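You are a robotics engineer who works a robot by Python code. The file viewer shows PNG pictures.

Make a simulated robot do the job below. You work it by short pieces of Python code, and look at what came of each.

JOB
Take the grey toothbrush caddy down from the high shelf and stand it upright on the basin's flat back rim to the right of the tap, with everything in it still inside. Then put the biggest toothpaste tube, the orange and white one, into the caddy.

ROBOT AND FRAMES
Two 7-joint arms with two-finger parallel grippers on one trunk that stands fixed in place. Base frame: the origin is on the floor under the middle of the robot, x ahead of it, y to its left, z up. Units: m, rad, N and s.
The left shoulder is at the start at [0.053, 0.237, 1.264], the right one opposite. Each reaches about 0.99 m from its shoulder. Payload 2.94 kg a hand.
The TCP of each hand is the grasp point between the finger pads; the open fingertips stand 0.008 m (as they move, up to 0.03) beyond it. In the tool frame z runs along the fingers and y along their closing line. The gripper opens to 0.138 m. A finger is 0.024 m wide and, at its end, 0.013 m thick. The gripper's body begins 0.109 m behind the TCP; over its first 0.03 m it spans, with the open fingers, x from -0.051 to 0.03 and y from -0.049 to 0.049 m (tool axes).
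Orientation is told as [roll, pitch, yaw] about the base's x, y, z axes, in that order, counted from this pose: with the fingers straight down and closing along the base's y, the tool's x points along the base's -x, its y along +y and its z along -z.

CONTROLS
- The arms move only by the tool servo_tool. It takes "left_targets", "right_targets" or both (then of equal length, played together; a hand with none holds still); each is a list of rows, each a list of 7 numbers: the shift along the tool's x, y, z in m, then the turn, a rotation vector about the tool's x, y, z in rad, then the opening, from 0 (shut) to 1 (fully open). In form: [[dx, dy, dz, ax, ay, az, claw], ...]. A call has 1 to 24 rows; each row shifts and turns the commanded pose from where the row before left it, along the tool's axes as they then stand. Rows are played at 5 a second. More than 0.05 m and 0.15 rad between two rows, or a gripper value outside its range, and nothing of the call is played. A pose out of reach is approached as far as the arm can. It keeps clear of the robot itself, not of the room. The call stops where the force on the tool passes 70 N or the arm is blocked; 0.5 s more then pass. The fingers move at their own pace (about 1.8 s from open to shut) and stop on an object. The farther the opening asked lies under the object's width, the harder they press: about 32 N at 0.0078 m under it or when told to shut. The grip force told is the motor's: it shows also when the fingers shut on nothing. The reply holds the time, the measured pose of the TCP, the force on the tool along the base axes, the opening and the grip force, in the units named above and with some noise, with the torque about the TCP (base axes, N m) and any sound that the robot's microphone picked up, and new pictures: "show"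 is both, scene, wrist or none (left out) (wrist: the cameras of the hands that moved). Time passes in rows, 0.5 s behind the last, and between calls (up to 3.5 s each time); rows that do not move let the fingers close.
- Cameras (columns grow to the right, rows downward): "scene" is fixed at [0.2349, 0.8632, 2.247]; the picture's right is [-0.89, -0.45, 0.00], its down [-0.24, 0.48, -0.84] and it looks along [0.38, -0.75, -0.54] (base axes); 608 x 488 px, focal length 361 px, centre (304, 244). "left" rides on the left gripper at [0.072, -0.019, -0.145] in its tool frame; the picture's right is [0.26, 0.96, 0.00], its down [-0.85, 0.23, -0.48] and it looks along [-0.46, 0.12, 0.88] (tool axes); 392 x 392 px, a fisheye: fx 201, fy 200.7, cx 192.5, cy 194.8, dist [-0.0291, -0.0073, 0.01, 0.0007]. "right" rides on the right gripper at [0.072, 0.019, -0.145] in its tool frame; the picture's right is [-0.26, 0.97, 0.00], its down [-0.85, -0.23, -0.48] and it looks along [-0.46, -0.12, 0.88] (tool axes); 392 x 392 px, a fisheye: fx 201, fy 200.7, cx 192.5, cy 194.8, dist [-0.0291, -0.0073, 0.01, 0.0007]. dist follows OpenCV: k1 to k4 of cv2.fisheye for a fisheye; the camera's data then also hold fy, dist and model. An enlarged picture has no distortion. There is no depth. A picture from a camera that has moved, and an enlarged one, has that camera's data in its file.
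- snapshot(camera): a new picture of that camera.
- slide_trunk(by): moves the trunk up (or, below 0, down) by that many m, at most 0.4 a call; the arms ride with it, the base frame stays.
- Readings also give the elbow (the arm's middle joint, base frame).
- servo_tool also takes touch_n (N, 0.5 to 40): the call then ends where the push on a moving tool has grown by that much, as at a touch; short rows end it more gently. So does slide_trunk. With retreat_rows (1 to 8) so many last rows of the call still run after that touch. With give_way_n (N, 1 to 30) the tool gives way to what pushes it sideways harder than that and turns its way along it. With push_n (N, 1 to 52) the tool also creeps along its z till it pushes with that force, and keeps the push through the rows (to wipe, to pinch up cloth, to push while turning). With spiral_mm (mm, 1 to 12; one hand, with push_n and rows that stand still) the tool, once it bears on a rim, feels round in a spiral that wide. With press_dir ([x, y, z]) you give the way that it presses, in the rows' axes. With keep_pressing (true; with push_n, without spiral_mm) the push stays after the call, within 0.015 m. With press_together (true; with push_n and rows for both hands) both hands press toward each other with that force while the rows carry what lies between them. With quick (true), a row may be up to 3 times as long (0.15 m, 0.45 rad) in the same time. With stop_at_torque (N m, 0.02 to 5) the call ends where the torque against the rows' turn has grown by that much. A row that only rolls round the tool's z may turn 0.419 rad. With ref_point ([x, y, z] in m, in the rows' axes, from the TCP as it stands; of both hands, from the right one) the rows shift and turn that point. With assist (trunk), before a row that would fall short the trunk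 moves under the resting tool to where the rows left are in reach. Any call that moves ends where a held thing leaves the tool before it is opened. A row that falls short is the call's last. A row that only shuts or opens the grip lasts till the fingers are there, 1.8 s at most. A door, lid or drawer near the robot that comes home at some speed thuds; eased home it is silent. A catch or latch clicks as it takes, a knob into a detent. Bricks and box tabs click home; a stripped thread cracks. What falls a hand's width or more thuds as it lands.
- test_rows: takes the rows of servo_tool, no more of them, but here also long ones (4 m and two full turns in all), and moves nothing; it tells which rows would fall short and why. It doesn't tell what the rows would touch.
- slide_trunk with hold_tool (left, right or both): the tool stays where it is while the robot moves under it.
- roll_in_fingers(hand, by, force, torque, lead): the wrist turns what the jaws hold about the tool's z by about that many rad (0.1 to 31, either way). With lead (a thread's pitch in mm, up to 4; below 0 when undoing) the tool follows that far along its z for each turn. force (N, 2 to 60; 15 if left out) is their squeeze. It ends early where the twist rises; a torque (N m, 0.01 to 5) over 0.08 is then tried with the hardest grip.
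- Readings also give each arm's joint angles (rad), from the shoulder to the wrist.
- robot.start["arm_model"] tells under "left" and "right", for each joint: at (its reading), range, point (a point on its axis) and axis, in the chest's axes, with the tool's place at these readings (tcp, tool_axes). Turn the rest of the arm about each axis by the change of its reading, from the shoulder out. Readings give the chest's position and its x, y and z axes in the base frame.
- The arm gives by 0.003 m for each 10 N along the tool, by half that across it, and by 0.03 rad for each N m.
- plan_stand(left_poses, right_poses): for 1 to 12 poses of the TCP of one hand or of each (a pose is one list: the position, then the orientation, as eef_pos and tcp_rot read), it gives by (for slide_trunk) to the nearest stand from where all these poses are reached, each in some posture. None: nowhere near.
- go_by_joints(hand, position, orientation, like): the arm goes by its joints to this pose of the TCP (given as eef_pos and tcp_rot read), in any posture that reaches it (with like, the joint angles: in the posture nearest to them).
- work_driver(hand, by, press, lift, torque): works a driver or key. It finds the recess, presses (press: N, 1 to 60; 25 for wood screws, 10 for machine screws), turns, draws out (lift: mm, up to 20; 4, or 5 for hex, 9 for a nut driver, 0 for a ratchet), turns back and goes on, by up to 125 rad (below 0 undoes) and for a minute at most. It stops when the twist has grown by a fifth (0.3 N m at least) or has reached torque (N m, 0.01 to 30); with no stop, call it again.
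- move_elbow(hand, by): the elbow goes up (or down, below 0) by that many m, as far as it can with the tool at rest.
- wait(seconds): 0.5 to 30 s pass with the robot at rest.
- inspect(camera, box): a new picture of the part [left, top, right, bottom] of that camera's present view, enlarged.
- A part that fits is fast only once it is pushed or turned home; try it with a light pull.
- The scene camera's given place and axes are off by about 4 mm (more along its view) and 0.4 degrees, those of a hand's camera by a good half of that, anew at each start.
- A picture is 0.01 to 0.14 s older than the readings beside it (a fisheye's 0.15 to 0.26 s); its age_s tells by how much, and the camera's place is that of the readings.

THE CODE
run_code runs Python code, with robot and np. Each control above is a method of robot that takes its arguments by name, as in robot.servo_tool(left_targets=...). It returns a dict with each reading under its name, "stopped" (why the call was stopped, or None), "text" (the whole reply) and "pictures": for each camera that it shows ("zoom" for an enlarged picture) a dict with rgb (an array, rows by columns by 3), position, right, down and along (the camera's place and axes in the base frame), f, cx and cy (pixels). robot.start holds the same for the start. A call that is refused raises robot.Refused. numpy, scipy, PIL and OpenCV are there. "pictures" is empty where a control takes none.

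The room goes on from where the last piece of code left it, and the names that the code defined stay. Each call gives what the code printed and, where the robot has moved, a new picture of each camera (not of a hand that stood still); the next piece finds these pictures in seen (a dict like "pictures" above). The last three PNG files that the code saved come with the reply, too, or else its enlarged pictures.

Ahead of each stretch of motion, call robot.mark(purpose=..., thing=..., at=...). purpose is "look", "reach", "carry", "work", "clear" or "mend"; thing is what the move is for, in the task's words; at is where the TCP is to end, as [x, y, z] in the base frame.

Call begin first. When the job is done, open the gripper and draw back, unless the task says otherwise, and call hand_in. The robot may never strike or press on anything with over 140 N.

Request:
begin()

```text
The code runs in /workdir/runs/start0.
t: 0.0
left_eef_pos: [0.5551, 0.2491, 1.4967]
left_tcp_rot: [0.001, 0.001, 0.0]
left_force: [0.7, -0.2, -0.4]
left_torque: [-0.02, -0.04, 0.04]
left_grip_width: 0.1378
left_finger_force: 0.1
left_joint angles: [2.674, 0.757, -2.295, 0.808, 2.651, -2.011, 0.38]
left_elbow: [0.2444, 0.2862, 1.5843]
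right_eef_pos: [0.558, -0.1156, 1.468]
right_tcp_rot: [0.001, 0.0, 0.0]
right_force: [0.0, 0.5, 0.0]
right_torque: [-0.01, 0.0, -0.03]
right_grip_width: 0.138
right_finger_force: 0.1
right_joint angles: [2.506, 0.728, -1.7, 0.948, 2.4, -2.011, 0.812]
right_elbow: [0.2849, -0.2751, 1.5572]
trunk travel left (down, up): [-0.397, 0.337]
chest position: [0.021, -0.0005, 1.2267]
chest axes: [[0.9983, 0.0, -0.0579], [0.0, 1.0, -0.0001], [0.0579, 0.0001, 0.9983]]
at 0 s; pictures: scene, right, left
```

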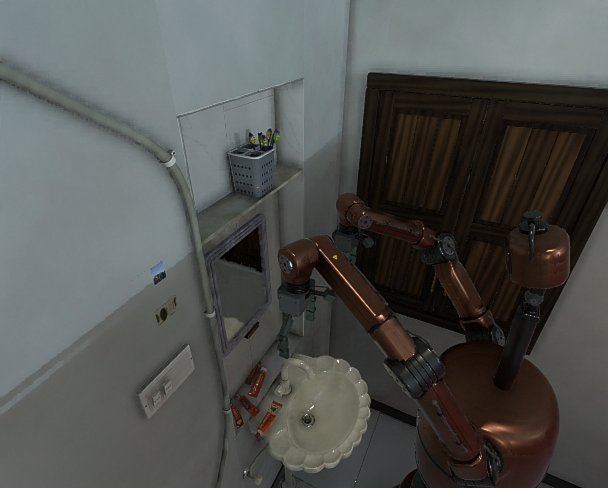

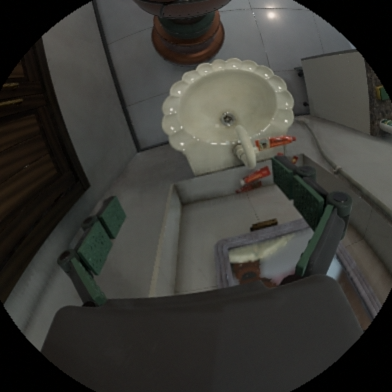

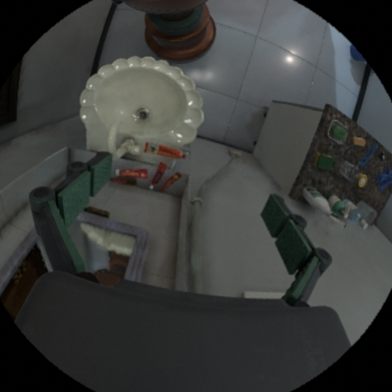

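```python
from PIL import Image
import cv2
st=robot.start
print(st.keys())
print(st['arm_model'])
for k,p in st['pictures'].items():
    print(k,{a:b for a,b in p.items() if a!='rgb'})
def zoom(cam,box):
    return robot.inspect(camera=cam,box=box)['pictures']['zoom']
z1=zoom('scene',[205,115,305,215])
z2=zoom('scene',[215,335,355,475])
print({a:b for a,b in z1.items() if a!='rgb'}, z1['rgb'].shape)
z3=zoom('right',[170,90,310,230])
```

```text
dict_keys(['stopped', 'text', 't', 'left_eef_pos', 'left_tcp_rot', 'left_force', 'left_torque', 'left_grip_width', 'left_finger_force', 'left_joint angles', 'left_elbow', 'right_eef_pos', 'right_tcp_rot', 'right_force', 'right_torque', 'right_grip_width', 'right_finger_force', 'right_joint angles', 'right_elbow', 'trunk travel left (down, up)', 'chest position', 'chest axes', 'pictures', 'arm_model'])
{'left': {'at': [2.67419, 0.7573, -2.29528, 0.80774, 2.6515, -2.0101, 0.38031], 'range': [[-1.15192, 2.96706], [-0.40143, 2.56563], [-2.56563, 2.56563], [0.03491, 2.51327], [-2.86234, 2.86234], [-2.00713, 2.00713], [-3.00197, 3.00197]], 'point': [[0.0196, 0.1749, 0.0001], [0.0294, 0.2366, 0.0397], [0.0748, 0.2574, 0.1403], [0.2041, 0.2856, 0.3687], [0.2873, 0.2668, 0.446], [0.5029, 0.2488, 0.5586], [0.5061, 0.2488, 0.5037]], 'axis': [[0.0001, -0.9553, -0.2956], [-0.8929, -0.1332, 0.4301], [-0.404, -0.1851, -0.8959], [0.5368, 0.745, -0.396], [-0.8145, 0.3352, -0.4735], [-0.3701, -0.9288, -0.021], [-0.0579, 0.0006, 0.9983]], 'slides': [False, False, False, False, False, False, False], 'tcp': [0.5178, 0.2487, 0.302], 'tool_axes': [[-0.9983, -0.0006, -0.0579], [-0.0005, 1.0, -0.0006], [0.0579, -0.0006, -0.9983]]}, 'right': {'at': [2.50647, 0.72798, -1.70013, 0.94824, 2.3993, -2.00992, 0.8114], 'range': [[-1.15192, 2.96706], [-0.40143, 2.56563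], [-2.56563, 2.56563], [0.03491, 2.51327], [-2.86234, 2.86234], [-2.00713, 2.00713], [-3.00197, 3.00197]], 'point': [[0.0196, -0.175, 0.0001], [0.0326, -0.2373, 0.0378], [0.0932, -0.2575, 0.1302], [0.2456, -0.2751, 0.345], [0.3191, -0.2244, 0.4176], [0.5069, -0.1153, 0.5286], [0.5101, -0.1153, 0.4737]], 'axis': [[-0.0001, -0.9554, 0.2955], [0.8051, -0.1753, -0.5666], [0.5395, -0.1802, 0.8225], [-0.7667, 0.2987, 0.5684], [0.5973, 0.6564, 0.4608], [0.7241, -0.6884, 0.042], [0.0581, 0.0002, -0.9983]], 'slides': [False, False, False, False, False, False, False], 'tcp': [0.5218, -0.1152, 0.272], 'tool_axes': [[-0.9983, 0.0, -0.0581], [0.0, 1.0, 0.0002], [0.0581, 0.0002, -0.9983]]}}
scene {'position': array([0.2349, 0.8632, 2.247 ]), 'right': array([-0.8914, -0.4531,  0.    ]), 'down': array([-0.2443,  0.4806, -0.8422]), 'along': array([ 0.3816, -0.7508, -0.5392]), 'f': 361.1, 'cx': 304.0, 'cy': 244.0, 'age_s': 0.074}
right {'position': array([ 0.4872, -0.0952,  1.6129]), 'right': array([2.619e-01, 9.651e-01, 8.000e-04]), 'down': array([ 0.8492, -0.2309,  0.475 ]), 'along': array([ 0.4586, -0.1238, -0.88  ]), 'f': 201.0, 'cx': 192.5, 'cy': 194.8, 'fy': 200.7, 'dist': array([-0.0291, -0.0073,  0.01  ,  0.0007]), 'model': 'fisheye', 'age_s': 0.198}
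left {'position': array([0.4833, 0.2279, 1.6423]), 'right': array([-0.2623,  0.9649, -0.001 ]), 'down': array([0.8494, 0.2314, 0.4743]), 'along': array([ 0.4579,  0.1235, -0.8803]), 'f': 201.0, 'cx': 192.5, 'cy': 194.8, 'fy': 200.7, 'dist': array([-0.0291, -0.0073,  0.01  ,  0.0007]), 'model': 'fisheye', 'age_s': 0.204}
{'position': array([0.2349, 0.8632, 2.247 ]), 'right': array([-0.8914, -0.4531,  0.    ]), 'down': array([-0.2443,  0.4806, -0.8422]), 'along': array([ 0.3816, -0.7508, -0.5392]), 'f': 1762.4, 'cx': 543.1, 'cy': 629.5, 'age_s': 0.074} (488, 608, 3)
at 0 s; pictures: 002_zoom.png, 003_zoom.png, 004_zoom.png
```

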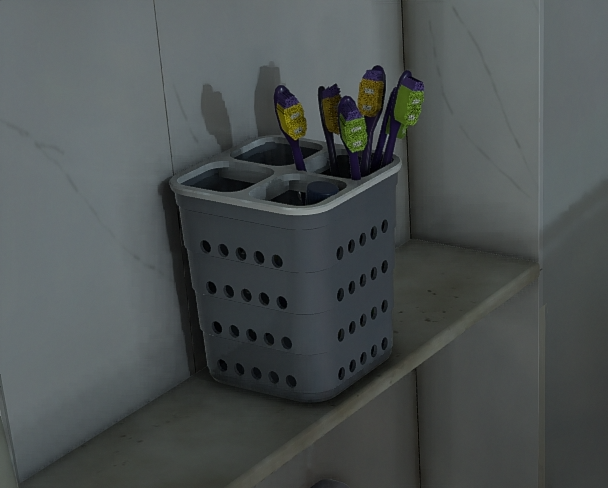

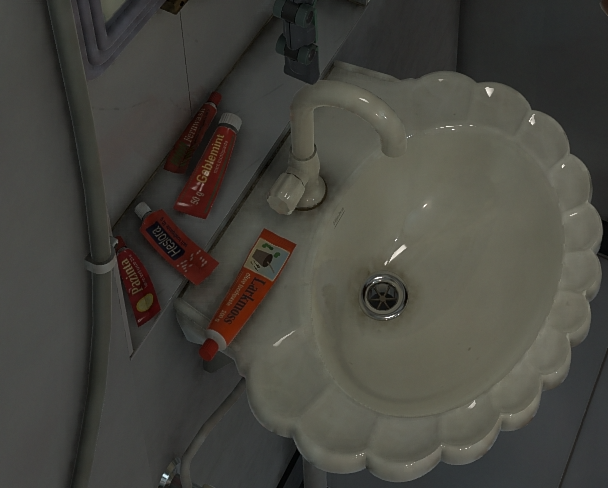

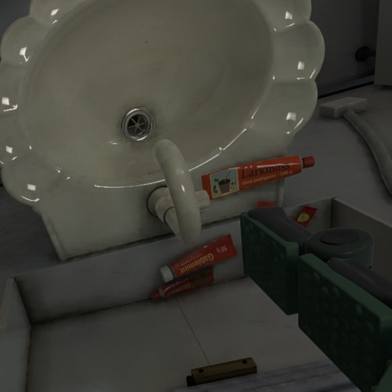

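```python
from scipy.spatial.transform import Rotation as Rot
from scipy.optimize import least_squares
np.set_printoptions(precision=4,suppress=True,linewidth=160)
def save(p,name,s=2,g=0.6,crop=None):
    a=p['rgb'] if isinstance(p,dict) else p
    a=np.asarray(a).astype(float)/255
    a=(np.clip(a/np.percentile(a,99.5),0,1)**g*255).astype(np.uint8)
    if crop: a=a[crop[1]:crop[3],crop[0]:crop[2]]
    a=cv2.resize(a,None,fx=s,fy=s,interpolation=cv2.INTER_CUBIC)
    Image.fromarray(a).save(name); return a
def ray(p,u,v):
    if p.get('model')=='fisheye':
        x=(u-p['cx'])/p['f']; y=(v-p['cy'])/p['fy']; td=np.hypot(x,y); k=p['dist']; t=td
        for _ in range(30): t=td/(1+k[0]*t**2+k[1]*t**4+k[2]*t**6+k[3]*t**8)
        d=np.array([x/td*np.sin(t),y/td*np.sin(t),np.cos(t)])
    else:
        d=np.array([(u-p['cx'])/p['f'],(v-p['cy'])/p.get('fy',p['f']),1.])
    w=d[0]*np.array(p['right'])+d[1]*np.array(p['down'])+d[2]*np.array(p['along'])
    return np.array(p['position']),w/np.linalg.norm(w)
def proj(p,X):
    X=np.atleast_2d(X)-p['position']
    c=np.stack([X@p['right'],X@p['down'],X@p['along']],1)
    if p.get('model')=='fisheye':
        r=np.hypot(c[:,0],c[:,1]); t=np.arctan2(r,c[:,2]); k=p['dist']
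        td=t*(1+k[0]*t**2+k[1]*t**4+k[2]*t**6+k[3]*t**8)
        return np.stack([p['cx']+p['f']*td*c[:,0]/r,p['cy']+p['fy']*td*c[:,1]/r],1)
    return np.stack([p['cx']+p['f']*c[:,0]/c[:,2],p['cy']+p.get('fy',p['f'])*c[:,1]/c[:,2]],1)
def tri(*obs):
    A=np.zeros((3,3));b=np.zeros(3);rs=[]
    for p,u,v in obs:
        o,d=ray(p,u,v);M=np.eye(3)-np.outer(d,d);A+=M;b+=M@o;rs.append((o,M))
    X=np.linalg.solve(A,b)
    return X,np.array([np.linalg.norm(M@(X-o)) for o,M in rs])
def onplane(p,u,v,ax,val):
    o,d=ray(p,u,v); return o+d*(val-o[ax])/d[ax]
zl=zoom('left',[105,110,195,200]); save(zl,'a.png',2.5)
zr=zoom('right',[215,100,305,190]); save(zr,'b.png',2.5)
zs=zoom('scene',[230,355,320,445]); save(zs,'c.png',2)
for z in (zl,zr,zs): print({a:b for a,b in z.items() if a!='rgb'})
```

```text
{'position': array([0.4833, 0.2279, 1.6423]), 'right': array([-0.2623,  0.9649, -0.001 ]), 'down': array([0.8494, 0.2314, 0.4743]), 'along': array([ 0.4579,  0.1235, -0.8803]), 'f': 755.4, 'cx': 381.8, 'cy': 370.6, 'age_s': 0.204}
{'position': array([ 0.4872, -0.0952,  1.6129]), 'right': array([0.2619, 0.9651, 0.0008]), 'down': array([ 0.8492, -0.2309,  0.475 ]), 'along': array([ 0.4586, -0.1238, -0.88  ]), 'f': 662.5, 'cx': -74.7, 'cy': 400.6, 'age_s': 0.198}
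{'position': array([0.2349, 0.8632, 2.247 ]), 'right': array([-0.8914, -0.4531,  0.    ]), 'down': array([-0.2443,  0.4806, -0.8422]), 'along': array([ 0.3816, -0.7508, -0.5392]), 'f': 1958.2, 'cx': 461.2, 'cy': -601.9, 'age_s': 0.074}
at 0 s; pictures: a.png, b.png, c.png
```

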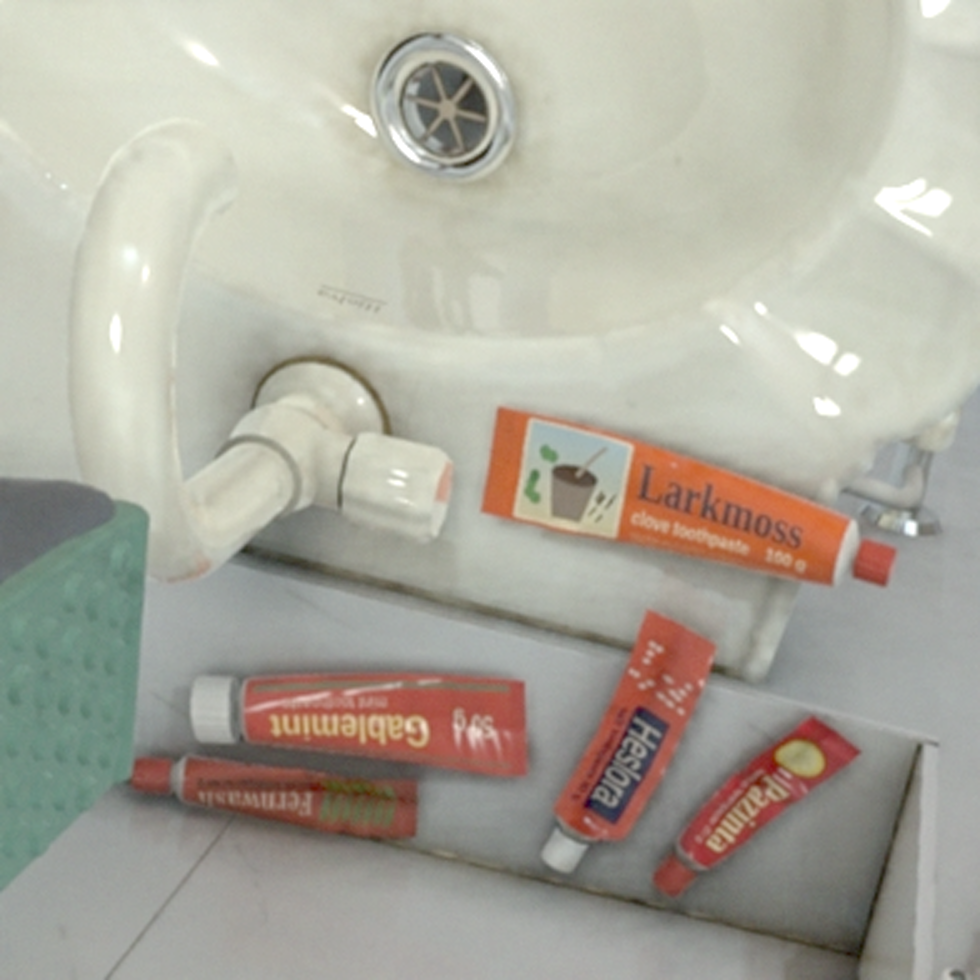

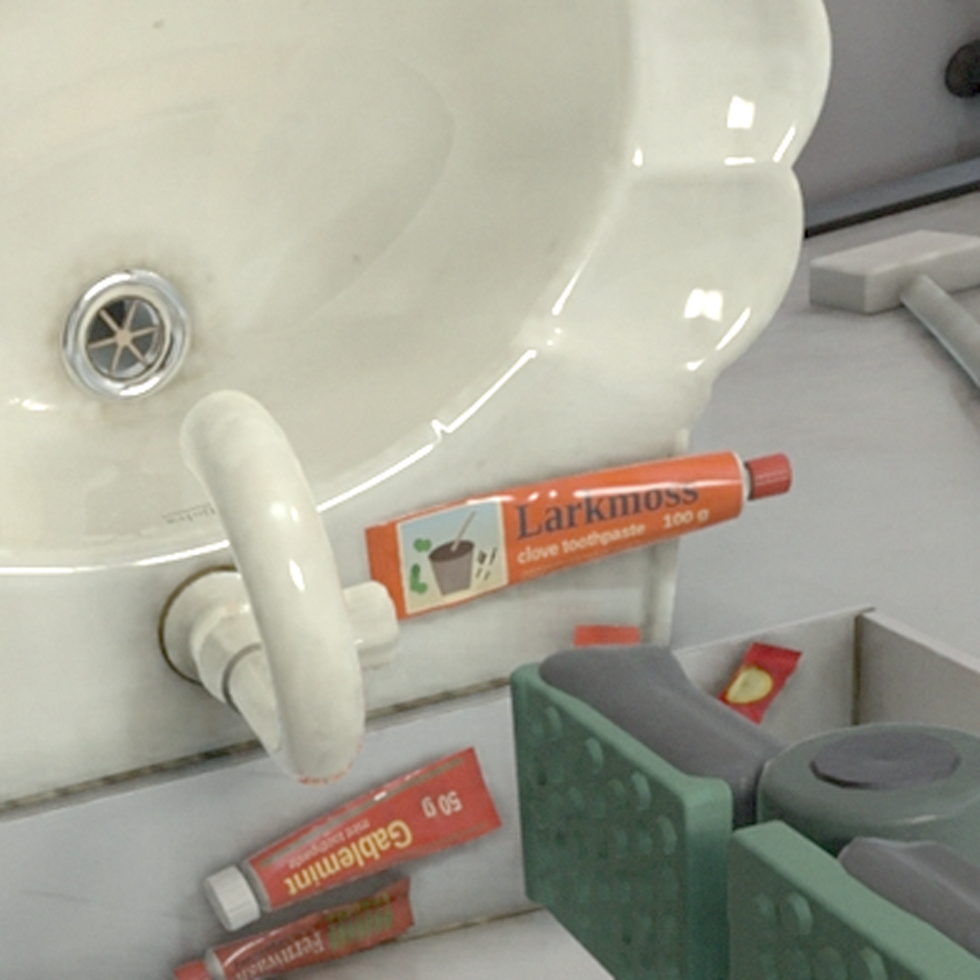

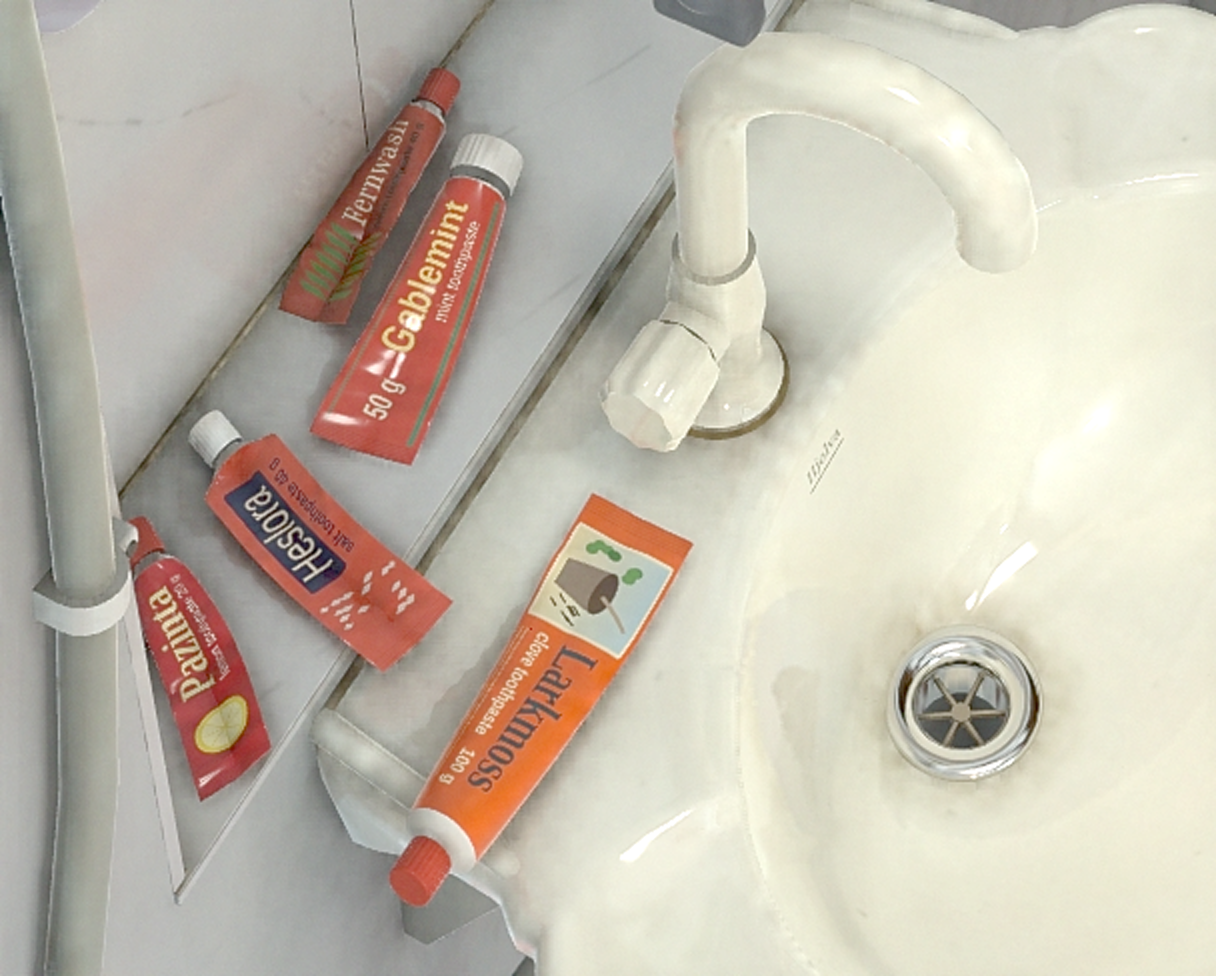

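```python
def O(p,u,v,s): return (p,(u+0.5)/s-0.5,(v+0.5)/s-0.5)
L=lambda u,v:O(zl,u,v,2.5); R=lambda u,v:O(zr,u,v,2.5); S=lambda u,v:O(zs,u,v,2)
pts={'drain':[L(447,108),R(123,337),S(960,712)],
'crimp_front':[L(499,407),R(365,528),S(692,543)],
'crimp_back':[L(482,511),None,S(593,493)],
'label_fl':[L(529,418),R(395,524),S(672,570)],
'label_br':[L(619,538),R(509,584),S(529,612)],
'label_fr':[L(633,443),R(501,501),S(618,659)],
'cap_end':[L(891,565),R(788,472),S(411,886)],
'gab1':[L(525,681),R(472,747),S(412,464)],
'gab2':[L(528,775),R(501,824),S(310,431)],
'hes1':[L(648,610),R(575,626),S(453,601)],
'paz1':[L(814,716),R(754,643),S(271,746)],
'paz2':[L(860,753),R(802,652),S(200,801)],
'niche':[L(938,743),R(874,608),S(177,904)],
}
for k,v in pts.items():
    vv=[x for x in v if x]
    print(k,*tri(*vv), tri(*vv[:2])[0])
zr2=zoom('right',[160,105,260,205]); save(zr2,'a.png',2.5,1.0)
zl2=zoom('left',[65,95,155,185]); save(zl2,'b.png',2.5,1.0)
zc=zoom('scene',[215,122,295,202]); save(zc,'c.png',2)
```

```text
drain [0.6279 0.0296 0.7262] [0.0096 0.0032 0.0127] [0.6216 0.0282 0.7264]
crimp_front [0.711  0.0972 0.8727] [0.0088 0.0032 0.012 ] [0.7042 0.0961 0.8749]
crimp_back [0.7578 0.0959 0.8711] [0.0105 0.0105] [0.7578 0.0959 0.8711]
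label_fl [0.7125 0.1099 0.8723] [0.0091 0.0029 0.0118] [0.7053 0.1086 0.8761]
label_br [0.7496 0.1541 0.8795] [0.0088 0.0025 0.0113] [0.743  0.153  0.8814]
label_fr [0.7109 0.1533 0.8783] [0.0103 0.001  0.0112] [0.7037 0.1515 0.8834]
cap_end [0.7275 0.2662 0.8919] [0.0092 0.0021 0.0111] [0.7198 0.2633 0.8977]
gab1 [0.8178 0.1282 0.89  ] [0.0089 0.0029 0.0115] [0.8096 0.1272 0.8944]
gab2 [0.8586 0.1368 0.8938] [0.0087 0.0036 0.0119] [0.8495 0.1358 0.8987]
hes1 [0.7692 0.1734 0.8994] [0.0085 0.003  0.0113] [0.7618 0.172  0.9031]
paz1 [0.7981 0.2498 0.8971] [0.0088 0.0026 0.0111] [0.7906 0.248  0.9006]
paz2 [0.8123 0.2741 0.8887] [0.0083 0.0034 0.0112] [0.8034 0.2711 0.8953]
niche [0.8004 0.3061 0.885 ] [0.0084 0.0025 0.0101] [0.7916 0.3024 0.893 ]
at 0 s; pictures: a.png, b.png, c.png
```

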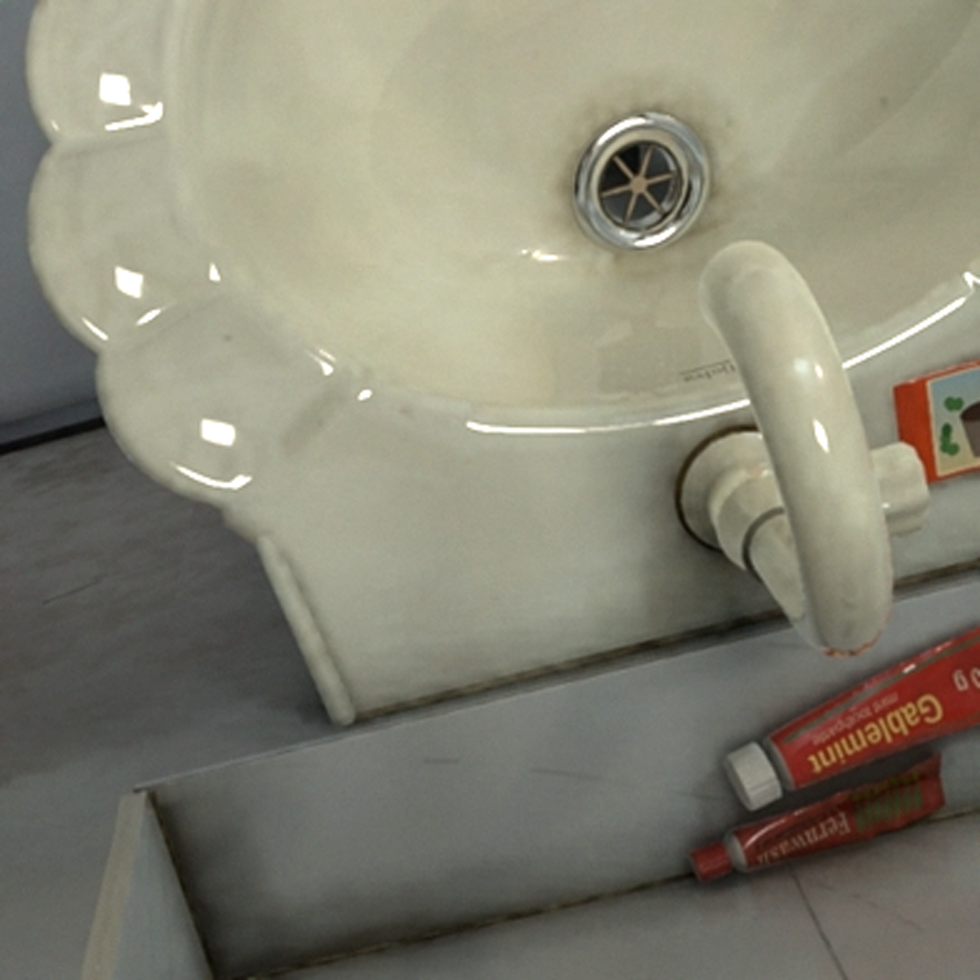

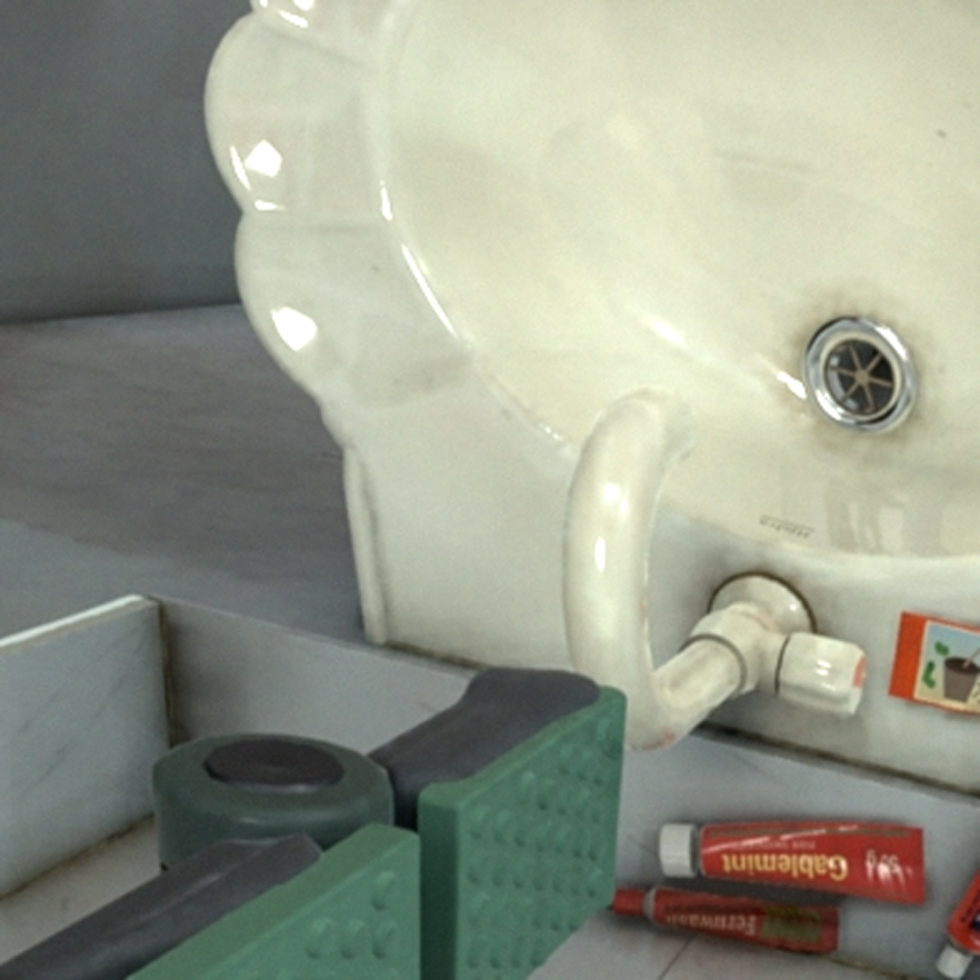

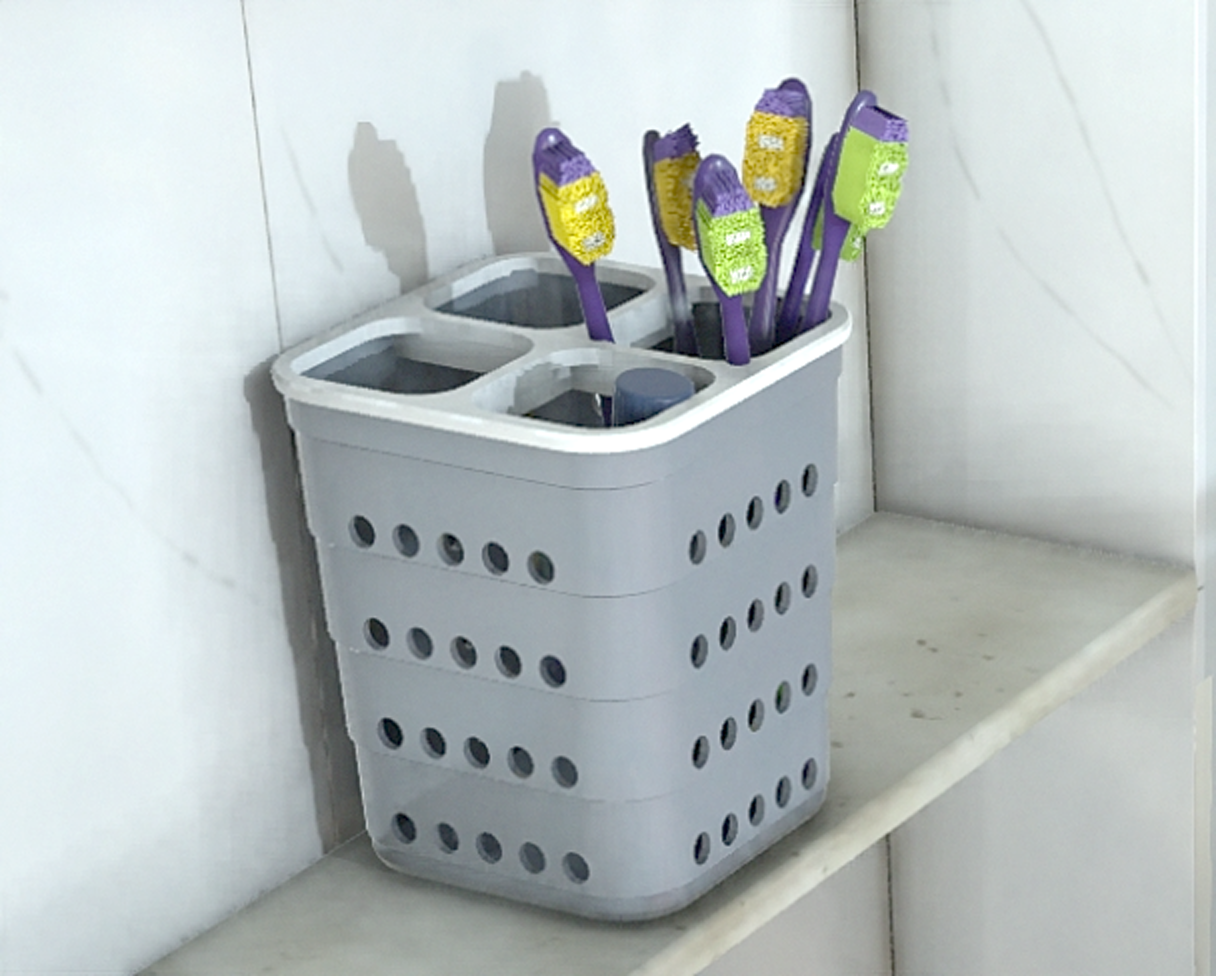

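```python
zn=zoom('scene',[160,65,340,265]); save(zn,'a.png',2,0.8)
zm=zoom('scene',[180,200,340,380]); save(zm,'b.png',2,0.6)
zl3=zoom('left',[60,180,200,300]); save(zl3,'c.png',2.5,0.6)
```

```text
at 0 s; pictures: a.png, b.png, c.png
```

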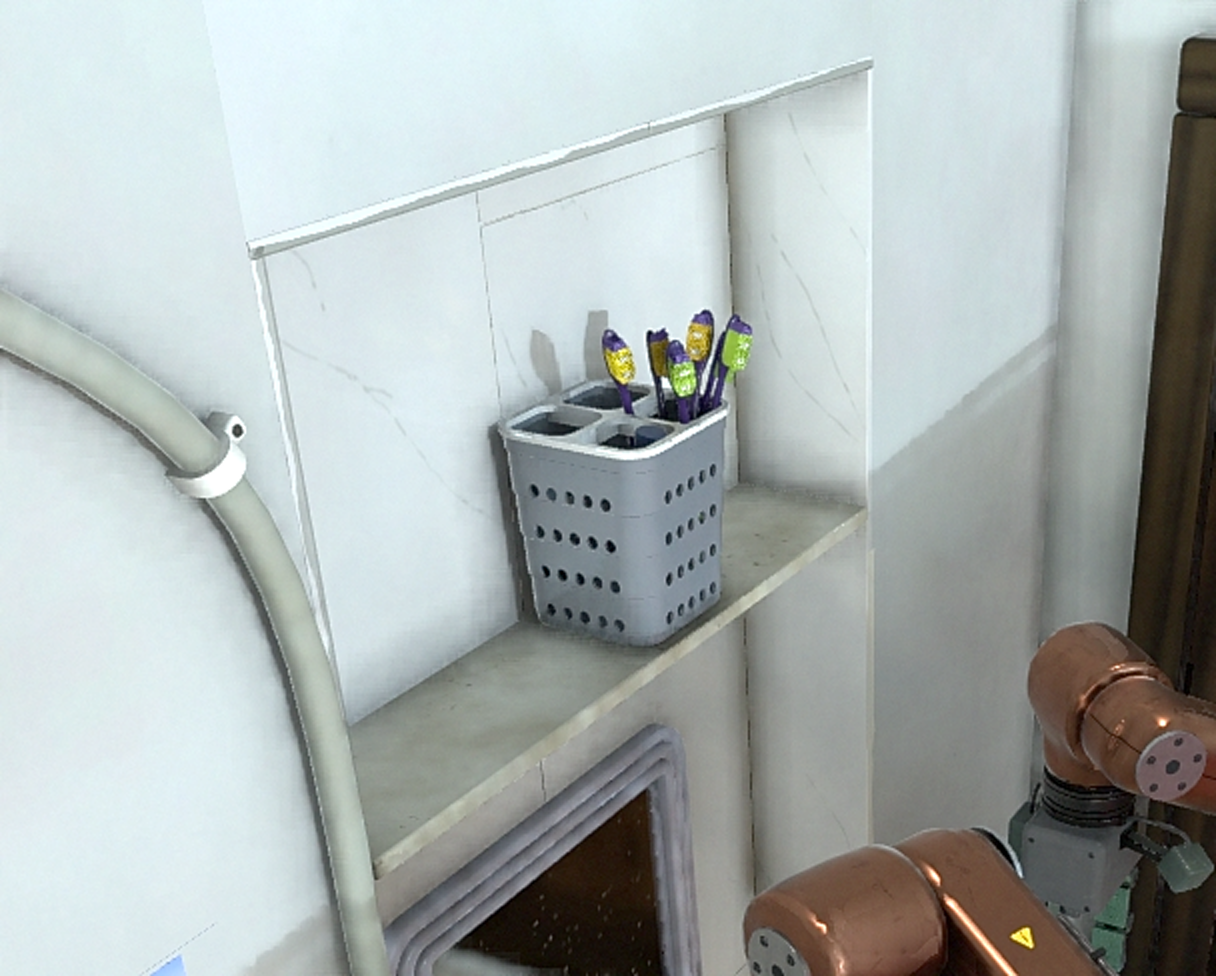

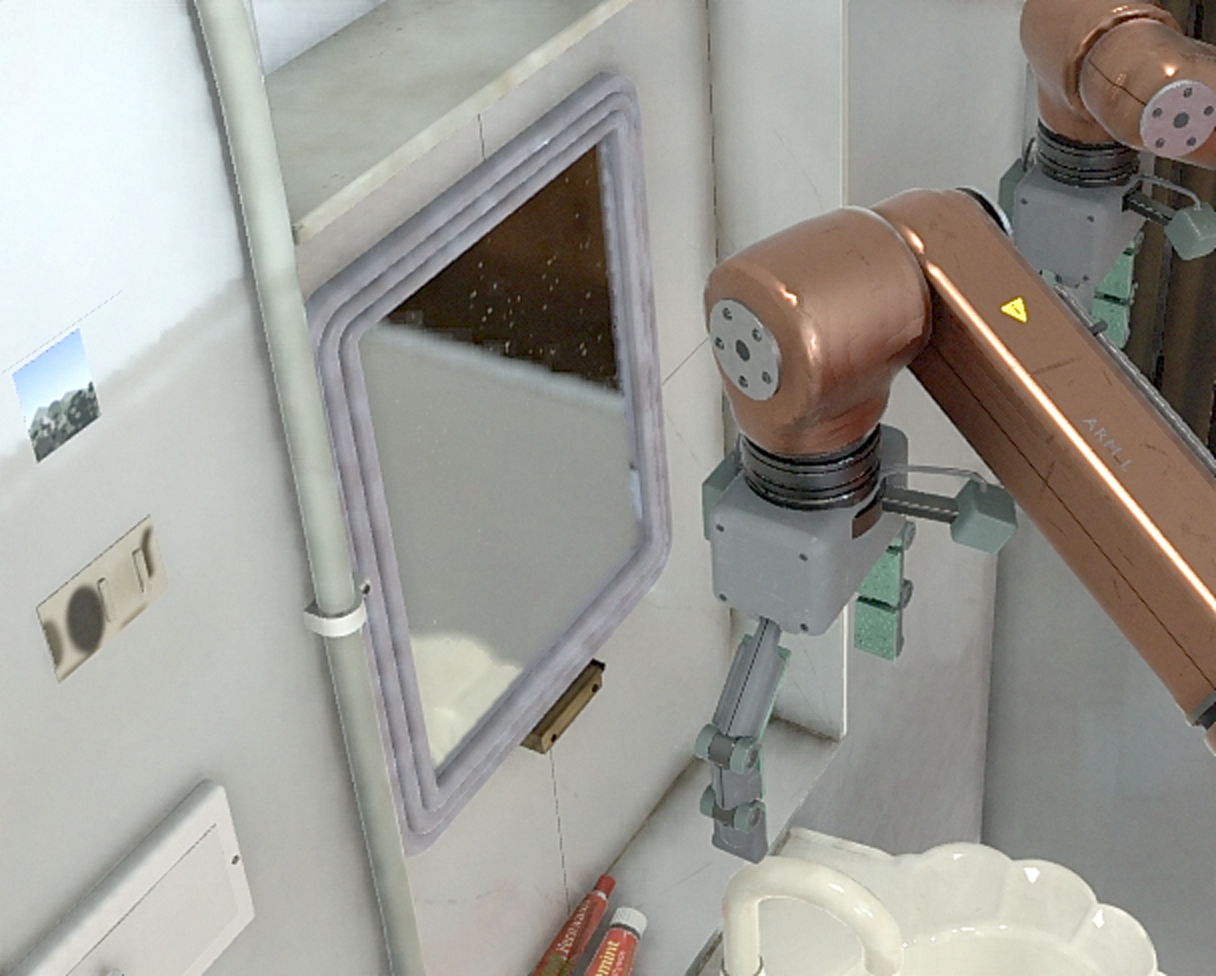

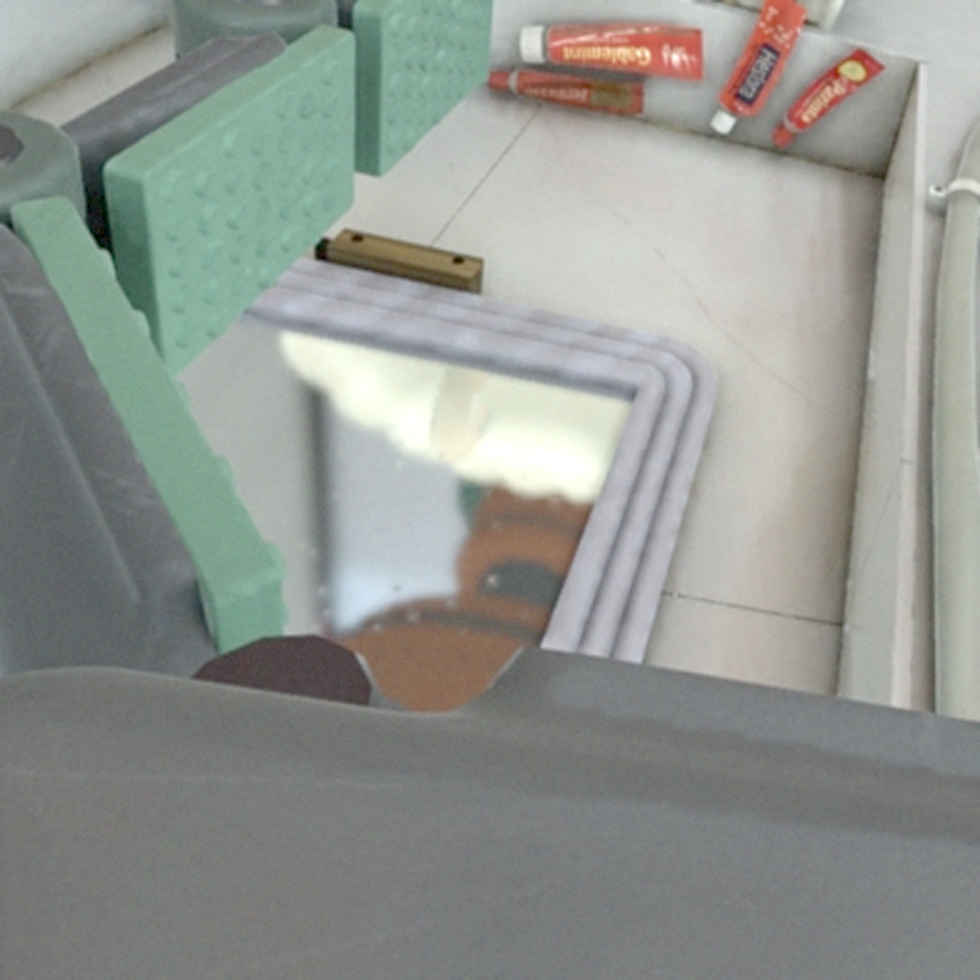

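```python
R2=lambda u,v:O(zr2,u,v,2.5); L2=lambda u,v:O(zl2,u,v,2.5); L3=lambda u,v:O(zl3,u,v,2.5)
M=lambda u,v:O(zm,u,v,2); N=lambda u,v:O(zn,u,v,2); C=lambda u,v:O(zc,u,v,2)
for z in (z1,z2,zs,zc,zn,zm): z['cam']='scene'
for z in (zl,zl2,zl3): z['cam']='left'
for z in (z3,zr,zr2): z['cam']='right'
P={k:[x for x in v if x] for k,v in pts.items()}
P['nicheR']=[L2(138,593),R2(135,788),M(846,737)]
P['mirBL']=[L3(634,403),M(436,769)]
P['hole1']=[L3(459,260),M(549,739)]
P['hole2']=[L3(357,239),M(595,684)]
P['rimR']=[L2(375,640),R2(343,722),M(790,832)]
P['shelfL']=[N(377,864)];P['shelfR']=[N(868,508)];P['topL']=[N(252,252)];P['topR']=[N(872,67)]
P['shelfRB']=[N(738,483)]
P['nicheLB']=[L(861,955),R(857,722)][:1]
def corr(p,e):
    q=dict(p); Rm=np.stack([p['right'],p['down'],p['along']],1)
    R2_=Rm@Rot.from_rotvec(e[3:]).as_matrix()
    q['position']=p['position']+Rm@e[:3]; q['right'],q['down'],q['along']=R2_.T
    return q
keys=list(P); cams=['scene','left','right']
X0=[tri(*P[k])[0] if len(P[k])>1 else onplane(*P[k][0],0,0.8) for k in keys]
def res(x):
    E=dict(zip(cams,x[:18].reshape(3,6))); X=dict(zip(keys,x[18:].reshape(-1,3))); r=[]
    for k in keys:
        for p,u,v in P[k]:
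            w=2.0 if k in('cap_end','rimR','niche','nicheR','shelfL','shelfR','topL','topR') else 0.7
            r+=list((proj(corr(p,E[p['cam']]),X[k])[0]-[u,v])/w)
    for c in cams:
        s=1 if c=='scene' else 0.6
        r+=list(E[c][:3]/(0.004*s))+list(E[c][3:]/(0.006*s))
    s=0.002
    r+=list((X['shelfL']-X['niche'])[:2]/0.006)+list((X['topL']-X['niche'])[:2]/s)
    r+=list((X['shelfR']-X['nicheR'])[:2]/0.004)+list((X['topR']-X['nicheR'])[:2]/s)
    r+=[(X[a][2]-X[b][2])/s for a,b in [('shelfL','shelfR'),('topL','topR'),('niche','nicheR'),('shelfR','shelfRB'),('niche','nicheLB')]]
    return np.array(r)
sol=least_squares(res,np.r_[np.zeros(18),np.ravel(X0)])
print(sol.cost); E=dict(zip(cams,sol.x[:18].reshape(3,6))); print(E)
X=dict(zip(keys,sol.x[18:].reshape(-1,3)))
for k in keys: print(k,X[k])
```

```text
20.31438621797733
{'scene': array([ 0.0013,  0.0058, -0.0004, -0.0029,  0.0078,  0.0006]), 'left': array([-0.0009,  0.0025,  0.0006, -0.0037,  0.0036,  0.0005]), 'right': array([-0.0011, -0.0007, -0.0016, -0.0004,  0.0002, -0.0016])}
drain [0.6261 0.0294 0.713 ]
crimp_front [0.7089 0.0981 0.8658]
crimp_back [0.7529 0.0981 0.8681]
label_fl [0.7103 0.1109 0.8654]
label_br [0.7468 0.1553 0.8749]
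label_fr [0.7086 0.1545 0.8717]
cap_end [0.7249 0.2681 0.8875]
gab1 [0.8144 0.1295 0.8872]
gab2 [0.8547 0.1381 0.8925]
hes1 [0.7663 0.1748 0.8956]
paz1 [0.7948 0.2513 0.8948]
paz2 [0.809  0.2757 0.8867]
niche [0.7964 0.3078 0.8839]
nicheR [ 0.7946 -0.2655  0.8849]
mirBL [0.8822 0.1721 1.2302]
hole1 [0.8839 0.0481 1.1407]
hole2 [ 0.8757 -0.004   1.1529]
rimR [ 0.7969 -0.165   0.8625]
shelfL [0.7949 0.3008 1.7589]
shelfR [ 0.7963 -0.2635  1.7582]
topL [0.7966 0.3077 2.0626]
topR [ 0.7952 -0.2651  2.0618]
shelfRB [ 0.9086 -0.2602  1.7582]
nicheLB [0.9088 0.3001 0.8839]
at 0 s; pictures: none, as the robot has not moved
```

```python
zcc=corr(zc,E['scene'])
left_h=[[(362,531),(406,540),(450,549),(495,558),(541,568)],[(376,633),(419,642),(463,652),(508,662),(553,671)],[(390,733),(433,743),(476,752),(520,762),(565,772)],[(403,828),(446,838),(489,848),(532,858),(576,868)]]
front_h=[[(697,547),(726,529),(754,512),(782,496),(810,480)],[(699,651),(727,633),(755,615),(782,598),(809,581)],[(700,751),(728,733),(756,714),(783,696),(809,679)],[(702,848),(729,829),(756,810),(783,792),(809,774)]]
def cadpt(x,l):
    return np.array([x[0],x[1],0])+Rot.from_euler('z',x[2]).apply(l)
def holes(x):
    cx,cy,yaw,a,b,t,z0,dz,s1,s2=x; out=[]
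    for i in range(4):
        for j in range(5):
            out.append((cadpt(x,[(2-j)*s1,b+t*(3-i),z0+dz*(3-i)]),left_h[i][j]))
            out.append((cadpt(x,[-a-t*(3-i),(2-j)*s2,z0+dz*(3-i)]),front_h[i][j]))
    return out
for z0 in (1.772,1.778,1.784):
    def r2(x):
        r=[]
        for Xh,uv in holes(x): r+=list(proj(zcc,Xh)[0]-C(*uv)[1:])
        r.append((x[6]-z0)/0.0001)
        return r
    s=least_squares(r2,[0.85,0,0,0.045,0.045,0.002,z0,0.027,0.012,0.012]); print(s.cost,s.x)
    if z0==1.778: xc=s.x
def rr(a,b,r,z,n=8):
    o=[]
    for k,(sx,sy) in enumerate([(1,1),(-1,1),(-1,-1),(1,-1)]):
        for t in np.linspace(0,np.pi/2,n)+k*np.pi/2: o.append([sx*(a-r)+r*np.cos(t),sy*(b-r)+r*np.sin(t),z])
    return np.array(o)
def draw(im,p,Xs,s,col=(255,0,0),closed=True):
    uv=(proj(p,Xs)+0.5)*s-0.5
    cv2.polylines(im,[np.round(uv*16).astype(np.int32)],closed,col,1,cv2.LINE_AA,4)
im=save(zc,'a.png',2)
draw(im,zcc,cadpt(xc,rr(xc[3]-0.001,xc[4]-0.001,0.016,1.758)),2)
draw(im,zcc,cadpt(xc,rr(xc[3]+0.009,xc[4]+0.009,0.02,1.758+0.135)),2)
Image.fromarray(im).save('a.png')
zr2c=corr(zr2,E['right'])
for n,uv in dict(bead_front=(268,540),bead_in_back=(357,712),wall_mid=(600,660),bowl1=(470,428),bowl2=(365,396),bowl3=(600,428),bowl4=(740,405),tapR=(676,495),tapF=(730,426),scal1=(285,455),scal2=(340,395),scal3=(225,505)).items():
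    print(n,onplane(zr2c,*R2(*uv)[1:],2,0.86))
zl2c=corr(zl2,E['left']); zsc=corr(zs,E['scene']); zlc=corr(zl,E['left']); zrc=corr(zr,E['right'])
print('spout',tri((zr2c,*R2(745,290)[1:]),(zl2c,*L2(655,430)[1:]),(zsc,*S(996,245)[1:])))
print('top',tri((zr2c,*R2(815,430)[1:]),(zl2c,*L2(608,560)[1:]),(zsc,*S(830,75)[1:])))
print('knob',tri((zr2c,*R2(920,485)[1:]),(zlc,*L(442,490)[1:]),(zsc,*S(637,418)[1:])))
print('base',tri((zr2c,*R2(740,490)[1:]),(zlc,*L(320,420)[1:]),(zsc,*S(722,378)[1:])))
```

```text
1.718455571202524 [ 0.8537 -0.0258 -0.0069  0.048   0.0511  0.0015  1.772   0.027   0.0132  0.0131]
1.7184555712024832 [ 0.8457 -0.0145 -0.0069  0.0474  0.0505  0.0014  1.778   0.0266  0.013   0.013 ]
1.7184555712022378 [ 0.8378 -0.0031 -0.0069  0.0468  0.0498  0.0014  1.784   0.0263  0.0129  0.0128]
bead_front [ 0.7052 -0.175   0.86  ]
bead_in_back [ 0.7949 -0.1574  0.86  ]
wall_mid [ 0.799  -0.0437  0.86  ]
bowl1 [ 0.6803 -0.078   0.86  ]
bowl2 [ 0.6555 -0.1181  0.86  ]
bowl3 [ 0.6949 -0.0241  0.86  ]
bowl4 [0.7008 0.0353 0.86  ]
tapR [0.7322 0.0025 0.86  ]
tapF [0.7085 0.0298 0.86  ]
scal1 [ 0.6709 -0.1577  0.86  ]
scal2 [ 0.6523 -0.1283  0.86  ]
scal3 [ 0.6852 -0.1889  0.86  ]
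spout (array([0.6221, 0.0165, 1.003 ]), array([0.0011, 0.0028, 0.0025]))
top (array([0.6683, 0.0226, 1.0646]), array([0.0115, 0.0065, 0.0179]))
knob (array([0.7342, 0.0904, 0.9168]), array([0.001 , 0.0022, 0.0012]))
base (array([0.7345, 0.0287, 0.8646]), array([0.0012, 0.001 , 0.0007]))
at 0 s; pictures: a.png
```

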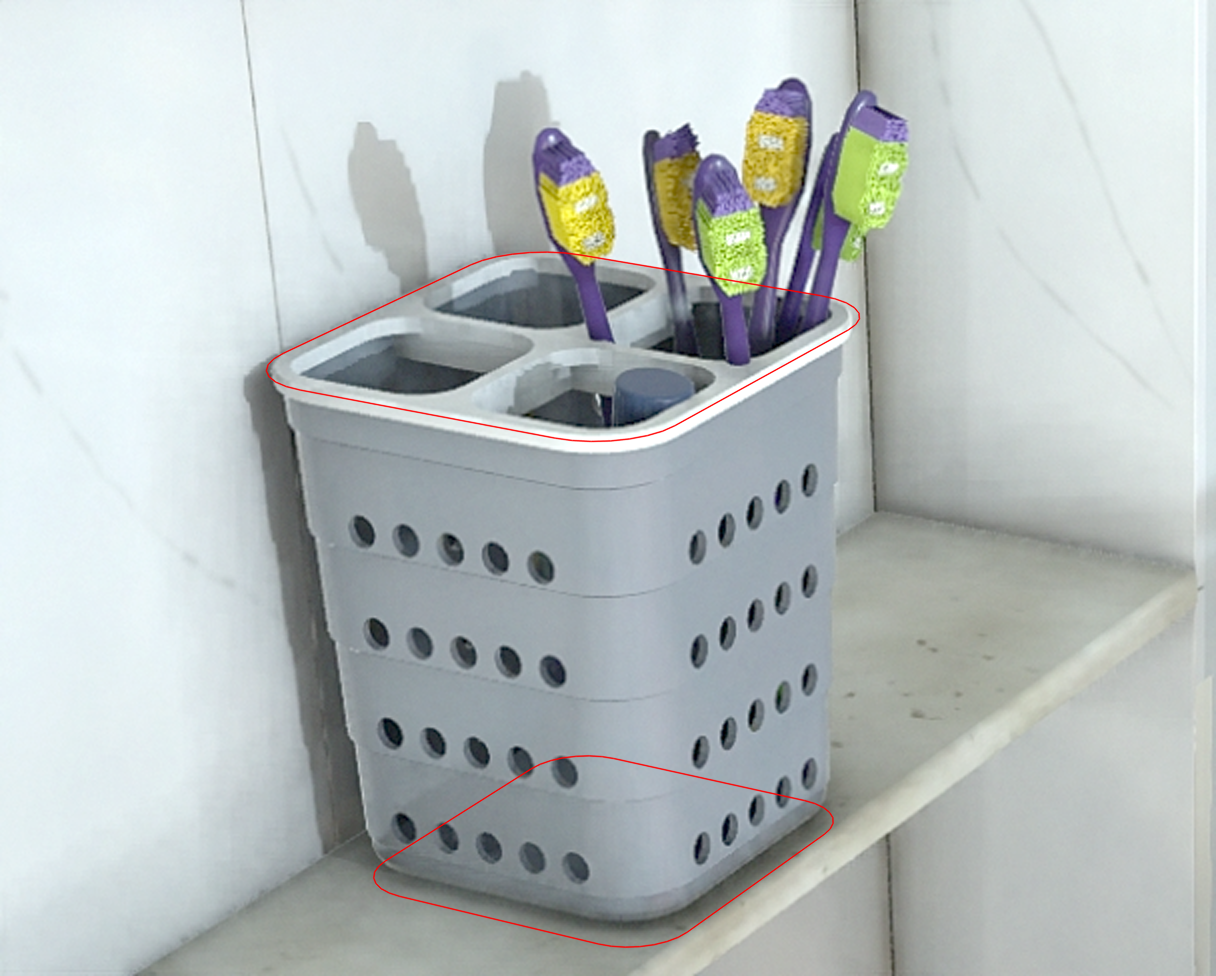

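```python
R0=np.diag([-1.,1,-1])
def Rof(rpy): return Rot.from_euler('xyz',rpy).as_matrix()@R0
def rpyof(Rm): return Rot.from_matrix(Rm@R0.T).as_euler('xyz')
pl=np.array(st['left_eef_pos']); Rl=Rof(st['left_tcp_rot'])
for n,o in dict(pad2_a=L3(353,35),pad2_b=L3(353,203),pad2_c=L3(140,175),pad2_d=L3(170,375),pad1_c=L3(380,5),pad1_d=L3(382,172),pad1_tip=L2(624,690),pad1_tip2=L2(616,900)).items():
    print(n,Rl.T@(onplane(*o,1,pl[1]-0.069)-pl))
for n,o in dict(link_a=L3(70,200),link_b=L3(275,570),knuck=L2(275,762),knuck_out=L2(155,775)).items():
    print(n,Rl.T@(onplane(*o,0,pl[0]-0.012)-pl))
xc=np.array([0.851,-0.022,-0.007]); zt=1.888
for n,uv in dict(BL_left=(288,368),BL_near=(410,395),BL_right=(533,345),BL_far=(400,316),BL_a=(340,384),BL_b=(490,371),BL_c=(470,326),BL_d=(335,338),BR_a=(485,320),BR_b=(625,302),BR_c=(605,266),BR_d=(465,276),out_a=(450,412),out_b=(760,375),out_d=(380,305),out_c=(620,264)).items():
    print(n,onplane(zcc,*C(*uv)[1:],2,zt)-[xc[0],xc[1],0])
for n,uv in dict(y1=(548,130),y2=(652,131),g1=(715,155),y3=(795,79),g2=(866,92),g2b=(906,120),g3=(835,135)).items():
    print(n,[onplane(zcc,*C(*uv)[1:],2,z)-[xc[0],xc[1],0] for z in (1.94,1.95)])
for pd in (10,20,30):
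    p=-np.radians(90-pd)
    print(pd,robot.plan_stand(right_poses=[[0.84,-0.022,1.835,0,p,0],[0.70,-0.022,1.86,0,p,0]])['text'])
    print(pd,robot.plan_stand(right_poses=[[0.73,-0.095,0.935,0,p,0],[0.62,-0.12,1.0,0,p,0]])['text'])
    print(pd,robot.plan_stand(right_poses=[[0.84,-0.022,1.835,0,p,0],[0.73,-0.095,0.935,0,p,0]])['text'])
```

```text
pad2_a [ 0.019  -0.069  -0.0466]
pad2_b [-0.0018 -0.069  -0.0465]
pad2_c [ 0.0203 -0.0689 -0.0784]
pad2_d [-0.0003 -0.0689 -0.0775]
pad1_c [ 0.0202 -0.069  -0.0408]
pad1_d [-0.0015 -0.069  -0.0397]
pad1_tip [ 0.0185 -0.069  -0.0077]
pad1_tip2 [-0.0046 -0.069  -0.0059]
link_a [ 0.0121 -0.0786 -0.0729]
link_b [ 0.0121 -0.0463 -0.1026]
knuck [ 0.012  -0.09   -0.0266]
knuck_out [ 0.012  -0.095  -0.0337]
BL_left [0.0527 0.0435 1.888 ]
BL_near [0.0146 0.0463 1.888 ]
BL_right [0.0092 0.0016 1.888 ]
BL_far [ 0.0517 -0.002   1.888 ]
BL_a [0.0344 0.0474 1.888 ]
BL_b [0.0075 0.0228 1.888 ]
BL_c [ 0.0315 -0.0035  1.888 ]
BL_d [0.0561 0.0196 1.888 ]
BR_a [ 0.0309 -0.0092  1.888 ]
BR_b [ 0.0074 -0.0374  1.888 ]
BR_c [ 0.0283 -0.0601  1.888 ]
BR_d [ 0.0558 -0.0365  1.888 ]
out_a [-0.0009  0.052   1.888 ]
out_b [-0.0527 -0.0047  1.888 ]
out_d [ 0.0614 -0.0069  1.888 ]
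out_c [ 0.0257 -0.0634  1.888 ]
y1 [array([ 0.0043, -0.0048,  1.94  ]), array([-0.0163,  0.0247,  1.95  ])]
y2 [array([-0.0185, -0.0157,  1.94  ]), array([-0.0384,  0.0142,  1.95  ])]
g1 [array([-0.0429, -0.0054,  1.94  ]), array([-0.0619,  0.0241,  1.95  ])]
y3 [array([-0.0254, -0.0713,  1.94  ]), array([-0.0451, -0.0396,  1.95  ])]
g2 [array([-0.0473, -0.0692,  1.94  ]), array([-0.0662, -0.0375,  1.95  ])]
g2b [array([-0.0685, -0.0522,  1.94  ]), array([-0.0867, -0.0211,  1.95  ])]
g3 [array([-0.0597, -0.033 ,  1.94  ]), array([-0.0782, -0.0026,  1.95  ])]
10 by: 0.3
10 by: 0.0
10 by: None
20 by: None
20 by: 0.0
20 by: None
30 by: None
30 by: 0.0
30 by: None
at 0 s; pictures: scene
```

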